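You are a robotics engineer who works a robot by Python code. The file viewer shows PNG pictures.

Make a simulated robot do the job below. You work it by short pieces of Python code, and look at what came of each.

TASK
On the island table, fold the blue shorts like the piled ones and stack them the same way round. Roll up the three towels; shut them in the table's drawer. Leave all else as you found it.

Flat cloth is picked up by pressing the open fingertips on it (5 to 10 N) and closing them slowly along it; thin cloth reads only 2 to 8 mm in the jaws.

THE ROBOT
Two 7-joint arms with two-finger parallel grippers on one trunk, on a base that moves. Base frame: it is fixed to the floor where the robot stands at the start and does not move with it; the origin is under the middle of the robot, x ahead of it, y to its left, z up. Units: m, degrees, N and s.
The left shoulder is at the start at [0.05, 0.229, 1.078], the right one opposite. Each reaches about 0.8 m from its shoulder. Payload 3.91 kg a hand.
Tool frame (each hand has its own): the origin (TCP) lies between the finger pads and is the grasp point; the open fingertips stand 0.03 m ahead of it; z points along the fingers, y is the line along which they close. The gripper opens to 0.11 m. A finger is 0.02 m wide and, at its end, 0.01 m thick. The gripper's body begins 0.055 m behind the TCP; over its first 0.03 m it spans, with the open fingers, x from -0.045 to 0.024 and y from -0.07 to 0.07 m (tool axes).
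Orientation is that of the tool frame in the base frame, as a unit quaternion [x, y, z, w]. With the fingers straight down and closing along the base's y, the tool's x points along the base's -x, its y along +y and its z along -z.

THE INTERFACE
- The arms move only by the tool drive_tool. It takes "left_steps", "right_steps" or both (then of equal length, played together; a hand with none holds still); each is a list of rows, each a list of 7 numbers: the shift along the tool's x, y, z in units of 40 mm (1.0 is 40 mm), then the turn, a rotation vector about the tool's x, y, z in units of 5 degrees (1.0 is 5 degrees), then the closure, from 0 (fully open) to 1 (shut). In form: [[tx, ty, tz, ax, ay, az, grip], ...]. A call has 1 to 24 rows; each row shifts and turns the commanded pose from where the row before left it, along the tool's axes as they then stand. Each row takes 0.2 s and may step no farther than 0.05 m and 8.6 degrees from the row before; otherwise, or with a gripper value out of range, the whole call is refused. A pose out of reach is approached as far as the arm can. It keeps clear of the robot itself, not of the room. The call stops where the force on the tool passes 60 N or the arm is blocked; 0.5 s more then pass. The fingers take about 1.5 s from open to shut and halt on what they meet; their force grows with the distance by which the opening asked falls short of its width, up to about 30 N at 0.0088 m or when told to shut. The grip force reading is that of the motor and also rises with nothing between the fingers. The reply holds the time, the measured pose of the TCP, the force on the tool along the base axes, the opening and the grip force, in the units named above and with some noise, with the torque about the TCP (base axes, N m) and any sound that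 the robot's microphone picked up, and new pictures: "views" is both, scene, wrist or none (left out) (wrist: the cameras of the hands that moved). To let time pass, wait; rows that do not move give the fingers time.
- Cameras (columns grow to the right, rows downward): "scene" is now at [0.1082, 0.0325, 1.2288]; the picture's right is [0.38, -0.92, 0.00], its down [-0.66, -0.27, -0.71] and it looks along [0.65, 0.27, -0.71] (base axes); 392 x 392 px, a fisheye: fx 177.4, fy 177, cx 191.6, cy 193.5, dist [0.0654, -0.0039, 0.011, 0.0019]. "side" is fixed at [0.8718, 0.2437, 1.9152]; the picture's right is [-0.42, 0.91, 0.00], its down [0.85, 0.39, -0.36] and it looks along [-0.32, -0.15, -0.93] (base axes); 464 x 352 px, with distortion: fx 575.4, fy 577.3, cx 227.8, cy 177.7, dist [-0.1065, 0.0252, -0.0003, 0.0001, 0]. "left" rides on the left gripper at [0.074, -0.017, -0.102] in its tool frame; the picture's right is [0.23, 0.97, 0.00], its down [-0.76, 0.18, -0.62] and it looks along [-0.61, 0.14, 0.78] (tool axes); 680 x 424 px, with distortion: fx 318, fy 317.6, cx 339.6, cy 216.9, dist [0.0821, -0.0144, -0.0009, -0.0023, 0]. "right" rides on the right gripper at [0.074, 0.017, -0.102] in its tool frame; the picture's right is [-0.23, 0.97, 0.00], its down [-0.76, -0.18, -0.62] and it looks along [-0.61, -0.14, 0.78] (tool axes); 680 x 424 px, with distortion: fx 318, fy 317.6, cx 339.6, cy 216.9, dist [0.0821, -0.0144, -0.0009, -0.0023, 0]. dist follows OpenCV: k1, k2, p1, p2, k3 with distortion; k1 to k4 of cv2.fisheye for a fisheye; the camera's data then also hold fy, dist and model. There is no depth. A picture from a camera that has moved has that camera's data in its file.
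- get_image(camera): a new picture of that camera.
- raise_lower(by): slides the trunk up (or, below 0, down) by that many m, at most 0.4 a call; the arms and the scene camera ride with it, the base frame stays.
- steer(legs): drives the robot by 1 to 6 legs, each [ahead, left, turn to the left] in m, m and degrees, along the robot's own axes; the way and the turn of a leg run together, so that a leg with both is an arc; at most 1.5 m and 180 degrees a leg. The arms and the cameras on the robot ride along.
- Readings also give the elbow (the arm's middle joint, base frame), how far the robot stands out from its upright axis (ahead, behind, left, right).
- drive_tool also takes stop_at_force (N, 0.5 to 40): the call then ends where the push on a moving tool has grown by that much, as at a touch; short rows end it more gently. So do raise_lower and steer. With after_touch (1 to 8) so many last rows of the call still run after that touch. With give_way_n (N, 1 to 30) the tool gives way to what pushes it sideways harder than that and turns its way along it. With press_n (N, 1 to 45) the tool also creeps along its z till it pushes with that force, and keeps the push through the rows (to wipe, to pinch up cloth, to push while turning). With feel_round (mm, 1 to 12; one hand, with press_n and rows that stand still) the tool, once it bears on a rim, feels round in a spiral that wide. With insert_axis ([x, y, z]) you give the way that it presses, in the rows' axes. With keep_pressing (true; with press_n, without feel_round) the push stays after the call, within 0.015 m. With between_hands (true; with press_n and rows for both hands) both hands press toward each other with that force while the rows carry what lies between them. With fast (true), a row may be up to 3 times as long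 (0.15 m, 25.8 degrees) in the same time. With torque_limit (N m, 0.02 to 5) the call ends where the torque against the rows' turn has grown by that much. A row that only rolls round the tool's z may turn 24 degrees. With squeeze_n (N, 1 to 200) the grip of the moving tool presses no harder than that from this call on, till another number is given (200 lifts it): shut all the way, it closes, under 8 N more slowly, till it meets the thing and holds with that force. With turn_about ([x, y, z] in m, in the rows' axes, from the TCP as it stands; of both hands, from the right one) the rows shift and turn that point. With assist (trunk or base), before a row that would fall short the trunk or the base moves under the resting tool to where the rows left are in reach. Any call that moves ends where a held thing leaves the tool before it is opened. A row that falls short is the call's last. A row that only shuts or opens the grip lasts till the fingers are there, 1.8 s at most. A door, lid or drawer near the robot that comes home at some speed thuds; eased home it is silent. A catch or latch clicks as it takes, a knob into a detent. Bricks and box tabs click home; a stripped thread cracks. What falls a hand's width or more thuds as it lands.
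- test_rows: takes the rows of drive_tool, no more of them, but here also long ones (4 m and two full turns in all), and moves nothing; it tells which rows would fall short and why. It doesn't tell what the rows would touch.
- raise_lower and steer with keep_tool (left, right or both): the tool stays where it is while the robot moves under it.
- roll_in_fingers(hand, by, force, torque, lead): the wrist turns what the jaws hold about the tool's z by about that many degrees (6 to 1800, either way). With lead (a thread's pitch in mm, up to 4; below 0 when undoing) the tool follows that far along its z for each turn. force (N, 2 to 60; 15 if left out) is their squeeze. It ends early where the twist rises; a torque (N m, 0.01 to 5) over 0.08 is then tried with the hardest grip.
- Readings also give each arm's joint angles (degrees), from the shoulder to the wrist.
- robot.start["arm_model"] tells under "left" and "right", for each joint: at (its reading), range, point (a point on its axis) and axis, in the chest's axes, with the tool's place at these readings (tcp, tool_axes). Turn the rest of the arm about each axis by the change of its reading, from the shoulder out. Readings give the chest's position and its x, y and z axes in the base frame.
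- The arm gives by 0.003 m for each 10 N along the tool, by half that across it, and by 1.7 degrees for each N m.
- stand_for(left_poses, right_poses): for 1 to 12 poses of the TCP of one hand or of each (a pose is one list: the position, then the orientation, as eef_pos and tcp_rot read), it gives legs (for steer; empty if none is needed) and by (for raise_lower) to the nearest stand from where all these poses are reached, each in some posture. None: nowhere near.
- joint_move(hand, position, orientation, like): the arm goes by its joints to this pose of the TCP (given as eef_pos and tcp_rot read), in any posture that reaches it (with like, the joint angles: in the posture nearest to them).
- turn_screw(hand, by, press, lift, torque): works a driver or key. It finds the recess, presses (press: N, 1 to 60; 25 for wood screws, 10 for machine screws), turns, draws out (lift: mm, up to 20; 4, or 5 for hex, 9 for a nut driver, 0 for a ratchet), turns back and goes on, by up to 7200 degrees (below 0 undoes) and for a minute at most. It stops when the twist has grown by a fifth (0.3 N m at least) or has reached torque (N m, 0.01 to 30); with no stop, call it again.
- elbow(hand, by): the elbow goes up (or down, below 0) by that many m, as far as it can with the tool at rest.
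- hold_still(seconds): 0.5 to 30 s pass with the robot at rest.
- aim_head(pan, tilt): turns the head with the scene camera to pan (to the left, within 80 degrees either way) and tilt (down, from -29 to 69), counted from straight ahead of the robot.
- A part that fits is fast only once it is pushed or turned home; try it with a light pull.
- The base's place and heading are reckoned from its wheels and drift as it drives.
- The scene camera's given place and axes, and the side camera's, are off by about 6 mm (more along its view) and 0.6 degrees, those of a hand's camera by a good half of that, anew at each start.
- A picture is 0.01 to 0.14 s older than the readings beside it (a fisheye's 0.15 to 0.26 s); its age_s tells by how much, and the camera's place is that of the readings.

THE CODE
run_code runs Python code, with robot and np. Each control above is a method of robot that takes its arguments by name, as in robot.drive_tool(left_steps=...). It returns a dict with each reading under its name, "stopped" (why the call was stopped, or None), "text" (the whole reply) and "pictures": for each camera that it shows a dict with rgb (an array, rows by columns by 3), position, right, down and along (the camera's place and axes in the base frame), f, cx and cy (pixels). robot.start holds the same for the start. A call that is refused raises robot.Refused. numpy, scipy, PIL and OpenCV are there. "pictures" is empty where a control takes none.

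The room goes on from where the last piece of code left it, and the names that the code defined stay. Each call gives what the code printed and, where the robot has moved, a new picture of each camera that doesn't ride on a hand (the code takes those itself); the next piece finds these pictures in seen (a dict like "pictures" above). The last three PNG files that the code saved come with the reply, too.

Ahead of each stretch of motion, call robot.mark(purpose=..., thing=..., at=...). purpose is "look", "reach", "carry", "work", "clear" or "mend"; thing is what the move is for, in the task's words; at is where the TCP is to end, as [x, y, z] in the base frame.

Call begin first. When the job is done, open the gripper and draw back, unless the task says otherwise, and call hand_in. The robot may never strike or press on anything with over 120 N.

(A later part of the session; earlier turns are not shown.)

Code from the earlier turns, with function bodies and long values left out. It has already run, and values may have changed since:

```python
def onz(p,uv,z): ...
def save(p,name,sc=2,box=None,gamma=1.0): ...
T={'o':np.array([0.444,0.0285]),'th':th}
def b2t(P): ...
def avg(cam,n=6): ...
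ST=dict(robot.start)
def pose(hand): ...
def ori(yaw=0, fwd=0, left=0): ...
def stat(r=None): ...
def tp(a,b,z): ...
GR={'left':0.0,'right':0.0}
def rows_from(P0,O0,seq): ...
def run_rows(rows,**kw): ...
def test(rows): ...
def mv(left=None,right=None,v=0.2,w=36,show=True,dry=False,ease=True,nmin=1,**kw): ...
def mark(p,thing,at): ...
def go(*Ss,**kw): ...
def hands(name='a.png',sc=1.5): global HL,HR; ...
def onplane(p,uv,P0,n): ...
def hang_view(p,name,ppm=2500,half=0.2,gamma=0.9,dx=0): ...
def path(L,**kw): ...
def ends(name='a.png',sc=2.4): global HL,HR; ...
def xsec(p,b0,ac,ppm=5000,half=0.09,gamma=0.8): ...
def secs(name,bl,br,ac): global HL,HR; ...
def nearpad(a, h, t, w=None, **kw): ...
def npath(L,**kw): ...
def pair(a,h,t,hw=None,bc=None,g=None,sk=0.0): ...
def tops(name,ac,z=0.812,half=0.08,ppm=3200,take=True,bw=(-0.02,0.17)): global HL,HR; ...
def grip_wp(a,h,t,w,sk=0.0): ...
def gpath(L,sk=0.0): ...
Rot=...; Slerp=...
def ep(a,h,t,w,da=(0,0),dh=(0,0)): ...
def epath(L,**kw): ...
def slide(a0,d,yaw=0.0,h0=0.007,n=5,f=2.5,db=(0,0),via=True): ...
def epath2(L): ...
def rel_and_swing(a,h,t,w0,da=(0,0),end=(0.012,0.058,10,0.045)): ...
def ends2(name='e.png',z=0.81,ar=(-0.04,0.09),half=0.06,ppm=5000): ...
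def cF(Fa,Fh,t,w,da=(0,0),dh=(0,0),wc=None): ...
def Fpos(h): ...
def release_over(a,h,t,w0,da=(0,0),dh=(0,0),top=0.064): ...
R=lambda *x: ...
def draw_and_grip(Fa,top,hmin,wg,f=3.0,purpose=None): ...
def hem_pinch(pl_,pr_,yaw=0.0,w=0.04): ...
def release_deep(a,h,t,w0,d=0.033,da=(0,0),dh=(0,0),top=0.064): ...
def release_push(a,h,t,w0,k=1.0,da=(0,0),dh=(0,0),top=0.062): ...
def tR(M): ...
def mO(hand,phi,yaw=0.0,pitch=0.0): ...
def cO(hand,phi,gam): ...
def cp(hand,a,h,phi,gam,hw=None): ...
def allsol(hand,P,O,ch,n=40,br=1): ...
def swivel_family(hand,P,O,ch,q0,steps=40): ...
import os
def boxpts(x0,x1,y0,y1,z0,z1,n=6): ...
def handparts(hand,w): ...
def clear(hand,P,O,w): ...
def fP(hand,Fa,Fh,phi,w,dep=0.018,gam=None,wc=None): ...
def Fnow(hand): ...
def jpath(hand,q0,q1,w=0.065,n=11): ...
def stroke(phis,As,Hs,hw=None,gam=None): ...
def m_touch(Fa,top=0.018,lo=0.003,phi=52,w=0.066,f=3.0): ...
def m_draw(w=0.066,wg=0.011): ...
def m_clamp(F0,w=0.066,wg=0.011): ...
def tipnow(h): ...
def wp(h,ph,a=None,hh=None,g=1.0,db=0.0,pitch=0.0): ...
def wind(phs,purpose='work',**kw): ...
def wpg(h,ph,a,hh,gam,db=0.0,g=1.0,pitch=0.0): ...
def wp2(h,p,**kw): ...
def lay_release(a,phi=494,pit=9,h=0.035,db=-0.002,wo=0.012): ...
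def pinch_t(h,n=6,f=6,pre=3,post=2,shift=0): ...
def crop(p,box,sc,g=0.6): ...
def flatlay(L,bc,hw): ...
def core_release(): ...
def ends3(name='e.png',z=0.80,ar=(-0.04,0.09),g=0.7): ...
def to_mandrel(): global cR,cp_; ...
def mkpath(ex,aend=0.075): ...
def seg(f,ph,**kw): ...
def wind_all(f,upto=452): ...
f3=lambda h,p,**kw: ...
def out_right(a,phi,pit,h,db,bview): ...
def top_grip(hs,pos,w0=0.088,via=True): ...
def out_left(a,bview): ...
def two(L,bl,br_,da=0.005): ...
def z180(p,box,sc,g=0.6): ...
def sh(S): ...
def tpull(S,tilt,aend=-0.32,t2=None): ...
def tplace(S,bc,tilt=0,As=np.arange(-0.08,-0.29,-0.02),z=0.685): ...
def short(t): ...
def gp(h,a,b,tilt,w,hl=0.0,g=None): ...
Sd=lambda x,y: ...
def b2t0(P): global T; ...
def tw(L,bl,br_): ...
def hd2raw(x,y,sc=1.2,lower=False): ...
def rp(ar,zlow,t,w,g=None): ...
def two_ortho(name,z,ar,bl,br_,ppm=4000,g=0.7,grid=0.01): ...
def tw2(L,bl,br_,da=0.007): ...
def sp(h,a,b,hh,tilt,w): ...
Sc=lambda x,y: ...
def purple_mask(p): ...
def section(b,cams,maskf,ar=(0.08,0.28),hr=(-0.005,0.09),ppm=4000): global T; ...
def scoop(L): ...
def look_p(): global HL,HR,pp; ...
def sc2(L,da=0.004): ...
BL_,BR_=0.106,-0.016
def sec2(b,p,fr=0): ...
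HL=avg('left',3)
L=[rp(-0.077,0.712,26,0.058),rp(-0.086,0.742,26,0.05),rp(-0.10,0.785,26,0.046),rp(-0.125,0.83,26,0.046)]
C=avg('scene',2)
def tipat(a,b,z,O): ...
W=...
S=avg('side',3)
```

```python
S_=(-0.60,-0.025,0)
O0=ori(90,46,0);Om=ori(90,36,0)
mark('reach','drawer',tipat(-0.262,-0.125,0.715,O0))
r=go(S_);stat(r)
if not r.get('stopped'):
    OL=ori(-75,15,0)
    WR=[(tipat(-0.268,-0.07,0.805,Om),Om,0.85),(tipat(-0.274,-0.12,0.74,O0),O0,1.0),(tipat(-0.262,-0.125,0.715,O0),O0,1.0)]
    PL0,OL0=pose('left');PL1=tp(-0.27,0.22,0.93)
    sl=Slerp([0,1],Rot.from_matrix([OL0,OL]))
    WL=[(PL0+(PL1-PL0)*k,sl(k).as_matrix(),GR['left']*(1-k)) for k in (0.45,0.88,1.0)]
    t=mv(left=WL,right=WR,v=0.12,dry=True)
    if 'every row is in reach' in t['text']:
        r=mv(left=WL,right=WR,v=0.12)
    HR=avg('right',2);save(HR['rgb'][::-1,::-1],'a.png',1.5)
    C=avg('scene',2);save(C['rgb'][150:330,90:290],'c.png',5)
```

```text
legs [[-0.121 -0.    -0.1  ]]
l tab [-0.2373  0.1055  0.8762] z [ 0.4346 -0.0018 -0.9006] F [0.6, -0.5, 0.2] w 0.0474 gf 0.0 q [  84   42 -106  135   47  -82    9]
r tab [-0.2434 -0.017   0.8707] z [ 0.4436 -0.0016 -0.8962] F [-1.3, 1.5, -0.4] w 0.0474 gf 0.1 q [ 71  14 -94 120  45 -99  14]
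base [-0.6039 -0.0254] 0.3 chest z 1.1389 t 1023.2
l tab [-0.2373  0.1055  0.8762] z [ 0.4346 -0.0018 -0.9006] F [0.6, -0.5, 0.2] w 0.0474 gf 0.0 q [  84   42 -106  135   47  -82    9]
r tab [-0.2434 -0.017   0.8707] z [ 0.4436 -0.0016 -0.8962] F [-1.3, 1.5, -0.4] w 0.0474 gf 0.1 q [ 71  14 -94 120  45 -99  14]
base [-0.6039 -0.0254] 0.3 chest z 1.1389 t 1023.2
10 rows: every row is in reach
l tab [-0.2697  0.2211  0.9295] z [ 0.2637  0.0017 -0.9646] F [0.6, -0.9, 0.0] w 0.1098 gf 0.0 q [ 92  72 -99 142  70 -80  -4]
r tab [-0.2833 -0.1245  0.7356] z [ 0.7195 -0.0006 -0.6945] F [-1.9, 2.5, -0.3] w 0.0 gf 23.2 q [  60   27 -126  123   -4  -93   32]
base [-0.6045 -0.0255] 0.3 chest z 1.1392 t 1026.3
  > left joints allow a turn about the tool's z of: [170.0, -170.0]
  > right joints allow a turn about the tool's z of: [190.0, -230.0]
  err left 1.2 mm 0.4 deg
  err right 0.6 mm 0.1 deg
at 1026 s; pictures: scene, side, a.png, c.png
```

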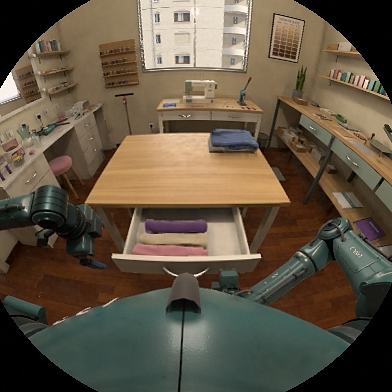

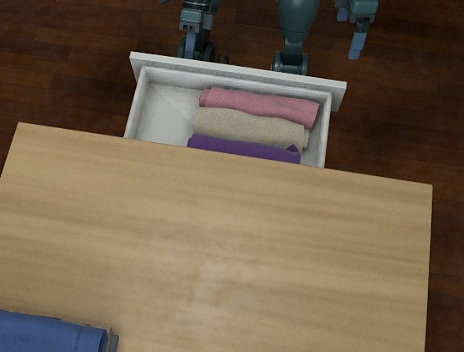

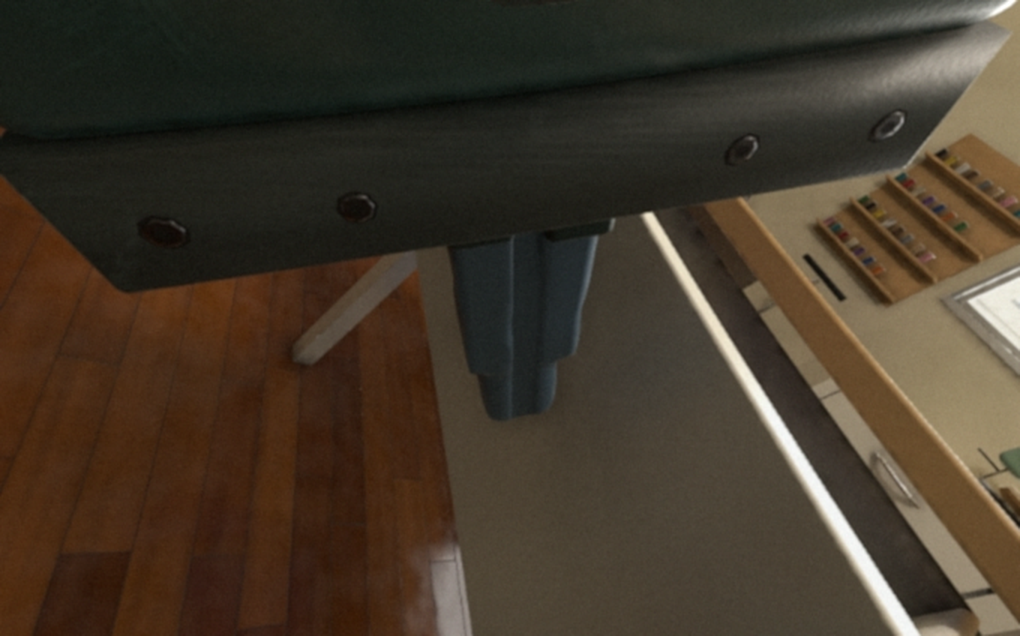

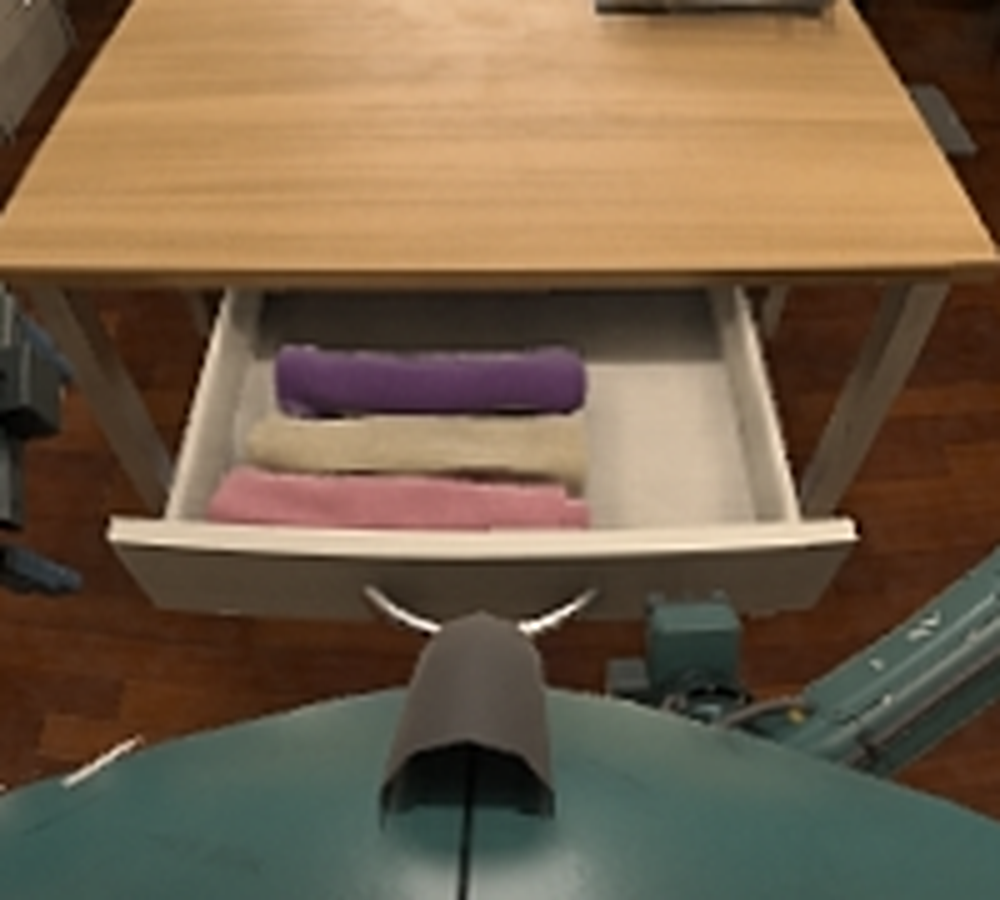

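```python
O0=ori(90,46,0)
aa=[-0.255,-0.247,-0.240,-0.232,-0.222,-0.209,-0.193,-0.175,-0.157,-0.139,-0.121,-0.103,-0.085,-0.068,-0.053,-0.041,-0.032,-0.025,-0.020]
seq=[(tipat(a,-0.125,0.715,O0),O0,1.0) for a in aa]
rows={'right':rows_from(*pose('right'),seq)}
t=test(rows);print(short(t['text']))
if 'every row is in reach' in t['text']:
    mark('work','drawer',tipat(0.001,-0.125,0.715,O0))
    r=run_rows(rows);stat(r)
    if not r.get('stopped'):
        seq=[(tipat(a,-0.125,0.715,O0),O0,1.0) for a in np.arange(-0.017,0.0161,0.003)]
        rows={'right':rows_from(*pose('right'),seq)}
        r=run_rows(rows,stop_at_force=9);stat(r)
    HR=avg('right',2);save(HR['rgb'][::-1,::-1],'a.png',1.5)
    C=avg('scene',2);save(C['rgb'][120:300,90:290],'c.png',5)
```

```text
every row is in reach
l tab [-0.2699  0.2212  0.9296] z [ 0.2637  0.0017 -0.9646] F [0.4, -0.6, 0.1] w 0.1098 gf 0.0 q [ 92  72 -99 142  70 -80  -4]
r tab [-0.0443 -0.1222  0.7351] z [ 0.7154  0.0046 -0.6987] F [-7.0, 2.7, -2.0] w 0.0 gf 23.3 q [  72   22 -117   85   17  -55   16]
base [-0.6045 -0.0255] 0.3 chest z 1.1386 t 1030.5
  > right joints allow a turn about the tool's z of: [240.0, -210.0]
STOPPED stopped in row 9 (right hand): the force on the tool changed by as much as was asked; the commanded pose now lies on the row's line, as far along as the tool got
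l tab [-0.2698  0.2211  0.9296] z [ 0.2637  0.0017 -0.9646] F [0.5, -0.3, 0.3] w 0.1098 gf 0.0 q [ 92  72 -99 142  70 -80  -4]
r tab [-0.0216 -0.1279  0.7364] z [ 0.7207 -0.0053 -0.6932] F [-3.4, 1.4, -0.7] w 0.0 gf 23.9 q [  72   21 -116   80   19  -52   14]
base [-0.6045 -0.0255] 0.3 chest z 1.1387 t 1032.8
  > right joints allow a turn about the tool's z of: [240.0, -210.0]
  > heard: thud
  > stopped in row 9 (right hand): the force on the tool changed by as much as was asked; the commanded pose now lies on the row's line, as far along as the tool got
at 1033 s; pictures: scene, side, a.png, c.png
```

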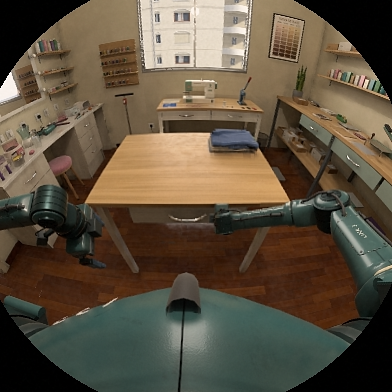

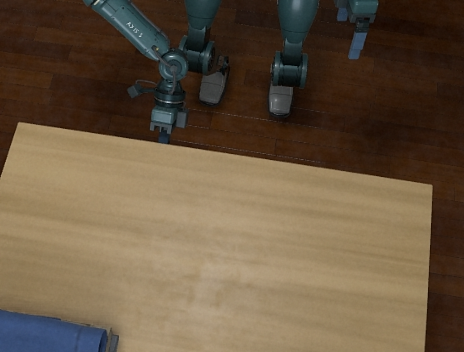

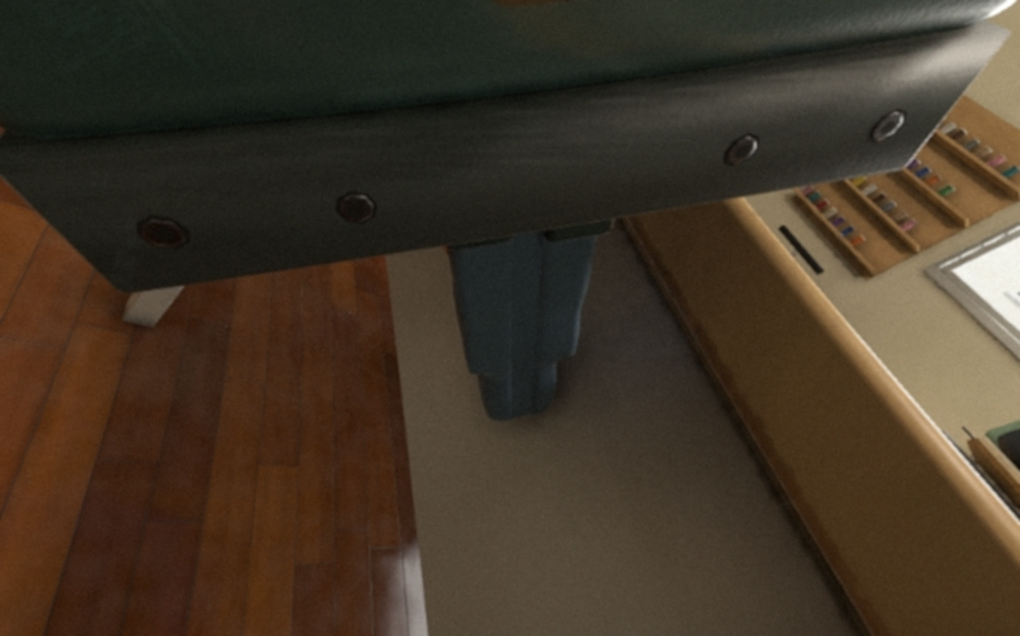

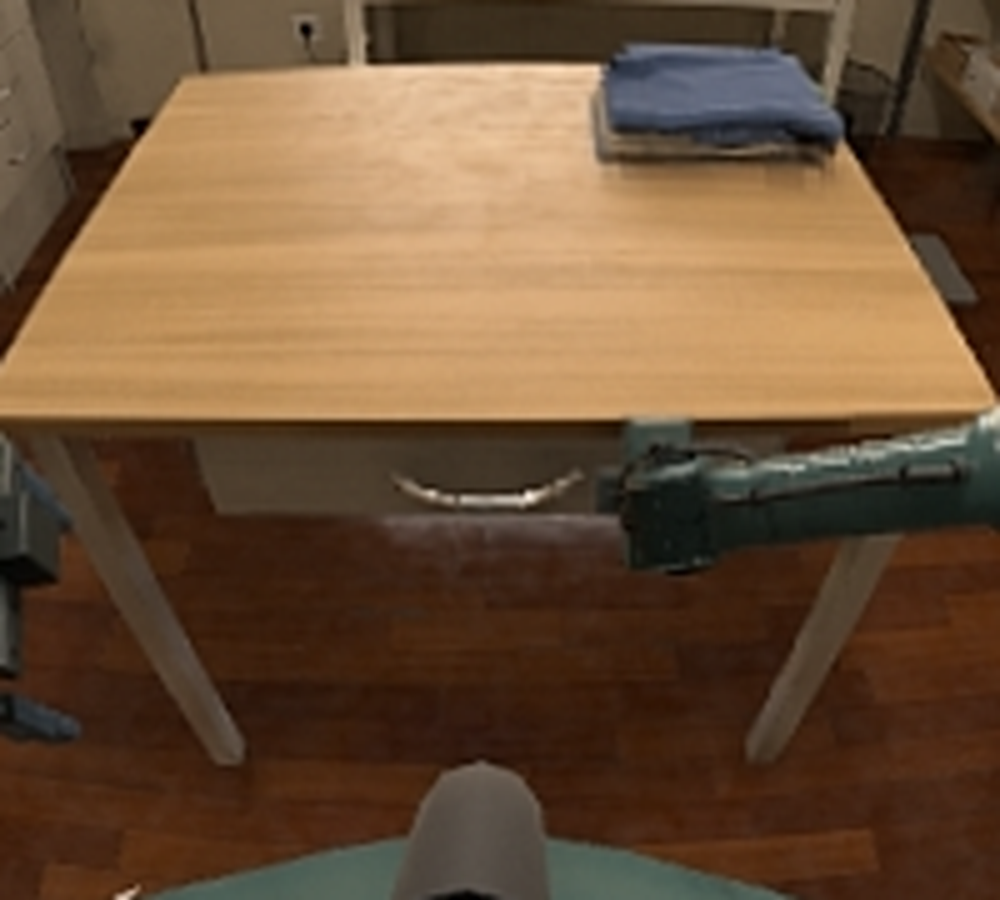

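```python
O0=ori(90,46,0);O1=ori(86,38,0);OR=ori(75,15,0)
WR=[(tipat(-0.05,-0.135,0.725,O0),O0,1.0),(tipat(-0.14,-0.18,0.78,O1),O1,0.55),(tp(-0.25,-0.27,0.91),OR,0.0)]
t=mv(right=WR,v=0.15,dry=True)
if 'every row is in reach' in t['text']:
    mark('clear','drawer',WR[-1][0])
    r=mv(right=WR,v=0.15)
C=avg('scene',4);save(C['rgb'][110:290,80:300],'c.png',5)
S=avg('side',3);save(S['rgb'],'b.png',2.2)
hands('a.png',1.2)
```

```text
13 rows: every row is in reach
l tab [-0.2699  0.2212  0.9295] z [ 0.2637  0.0017 -0.9646] F [0.6, -0.5, 0.5] w 0.1098 gf 0.0 q [ 92  72 -99 142  70 -80  -4]
r tab [-0.2507 -0.2689  0.9106] z [ 0.2625  0.0008 -0.9649] F [-0.3, 0.8, -0.8] w 0.1098 gf 0.0 q [  99   70 -111  138   68  -74   -3]
base [-0.6045 -0.0255] 0.3 chest z 1.1394 t 1035.8
  > right joints allow a turn about the tool's z of: [170.0, -170.0]
  err right 1.4 mm 0.2 deg
at 1036 s; pictures: scene, side, c.png, b.png, a.png
```

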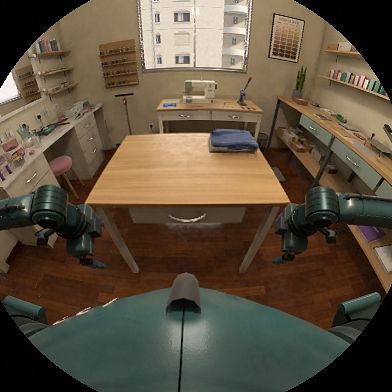

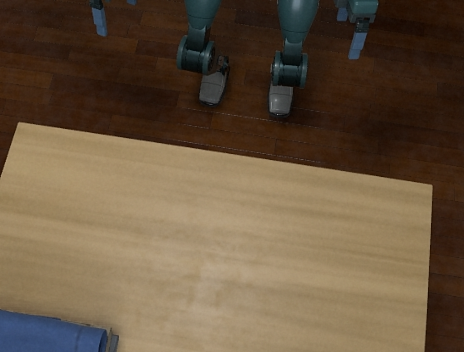

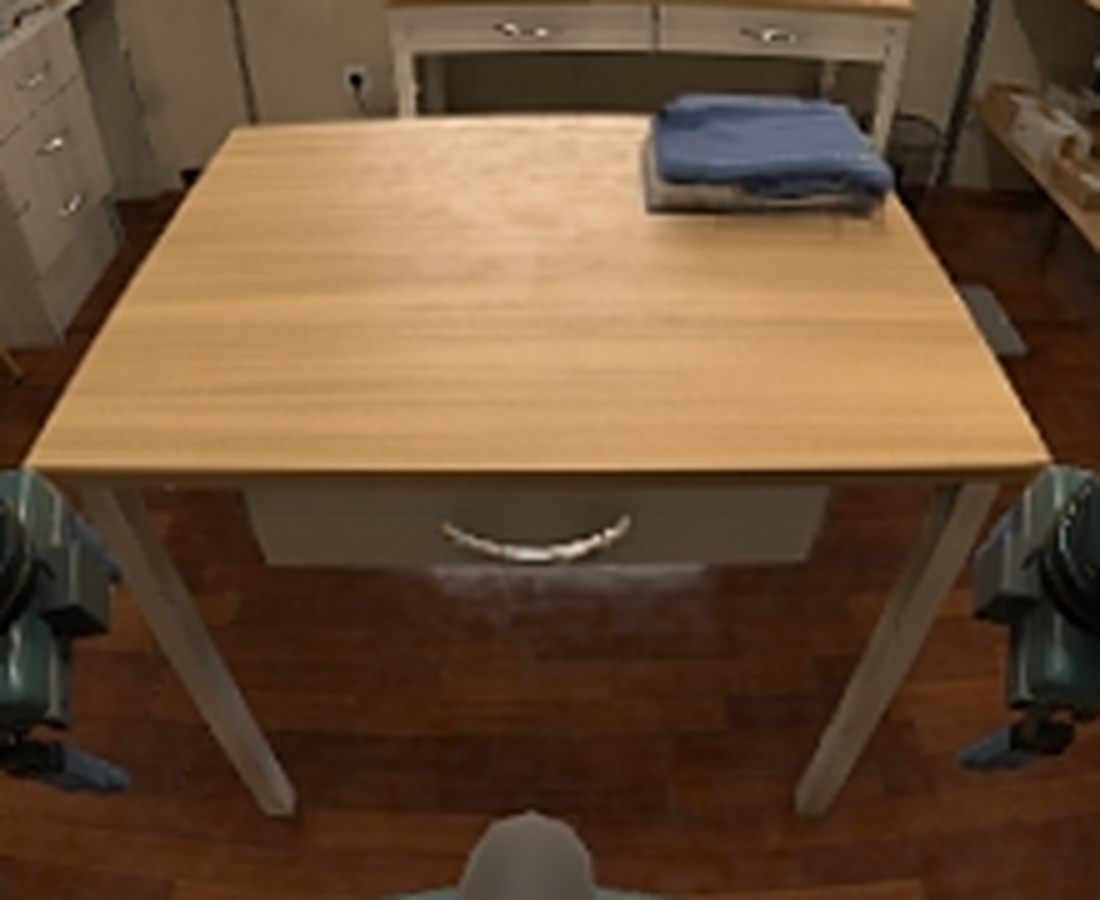

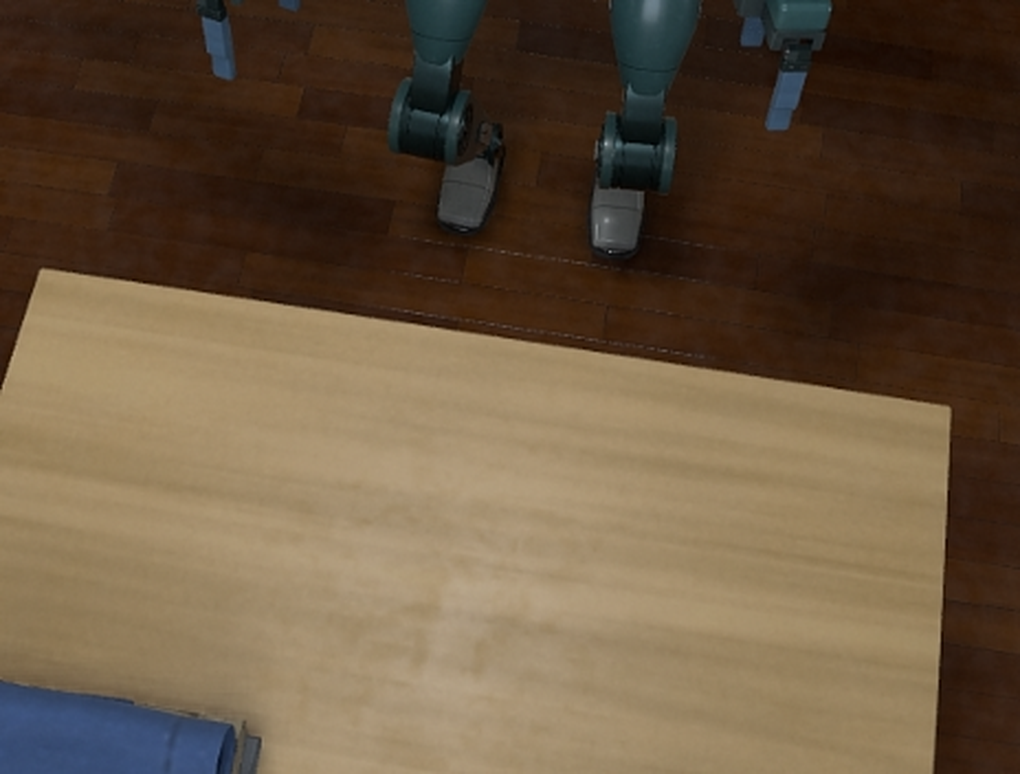

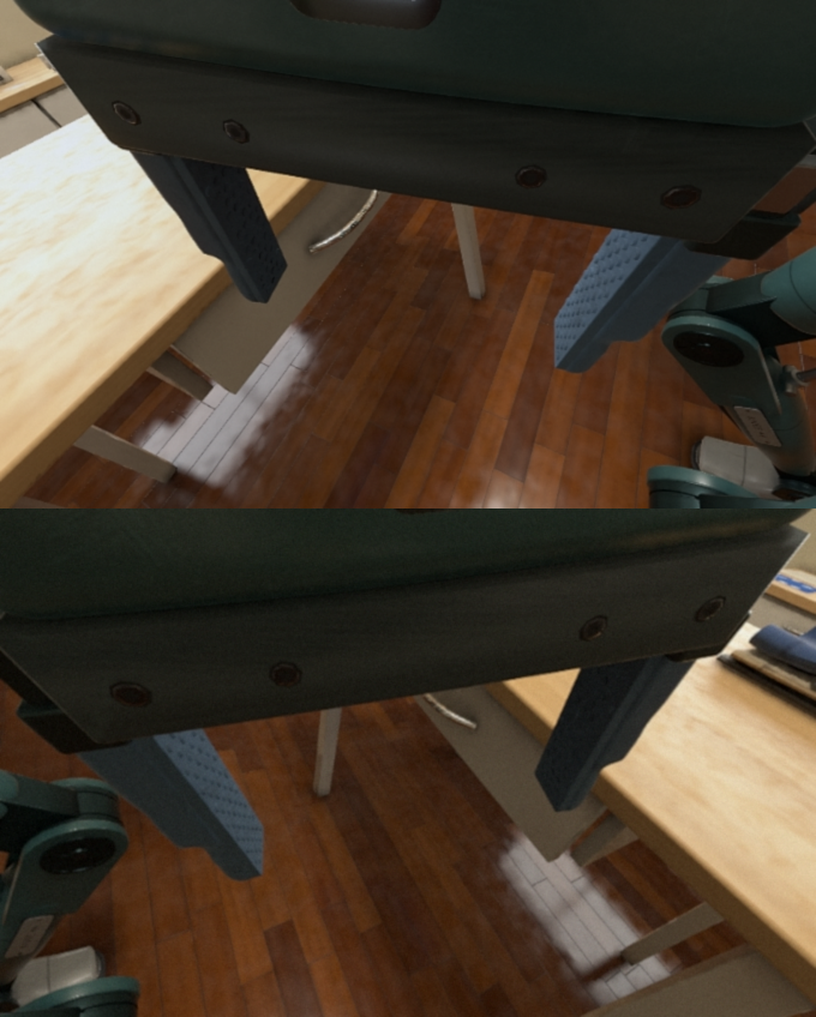

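```python
def unrot(x,y,dy=0): return np.array([[679-((x+0.5)/1.2-0.5),423-((y-dy+0.5)/1.2-0.5)]])
print('panel corner L',b2t(onz(HL,unrot(235,393),0.656)))
print('panel corner R',b2t(onz(HR,unrot(550,860,508.8),0.656)))
C=avg('scene',4)
def uvC(x,y): return np.array([[80+(x+0.5)/5-0.5,110+(y+0.5)/5-0.5]])
print('now: panel lower corners',b2t(onz(C,uvC(268,564),0.656)),b2t(onz(C,uvC(808,561),0.656)))
print('now: table corners',b2t(onz(C,uvC(22,467),0.80)),b2t(onz(C,uvC(1052,463),0.80)))
P0=robot.start['pictures']['scene']
def uv0(x,y): return np.array([[(x+0.5)/2.2-0.5,(y+0.5)/2.2-0.5]])
print('start: panel lower corners',b2t0(onz(P0,uv0(352,513),0.656)),b2t0(onz(P0,uv0(643,537),0.656)))
print('start: table corners',b2t0(onz(P0,uv0(224,447),0.80)),b2t0(onz(P0,uv0(774,499),0.80)))
```

```text
panel corner L [[0.013  0.2506 0.656 ]]
panel corner R [[ 0.0169 -0.2502  0.656 ]]
now: panel lower corners [[0.019  0.2542 0.656 ]] [[ 0.0277 -0.2524  0.656 ]]
now: table corners [[-0.0007  0.4472  0.8   ]] [[ 0.0117 -0.4429  0.8   ]]
start: panel lower corners [[0.0174 0.2568 0.656 ]] [[ 0.0173 -0.2578  0.656 ]]
start: table corners [[0.0154 0.4496 0.8   ]] [[ 0.0063 -0.4416  0.8   ]]
at 1036 s; pictures: none, as the robot has not moved
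```

Request:
hand_in()

```text
Handed in.
```

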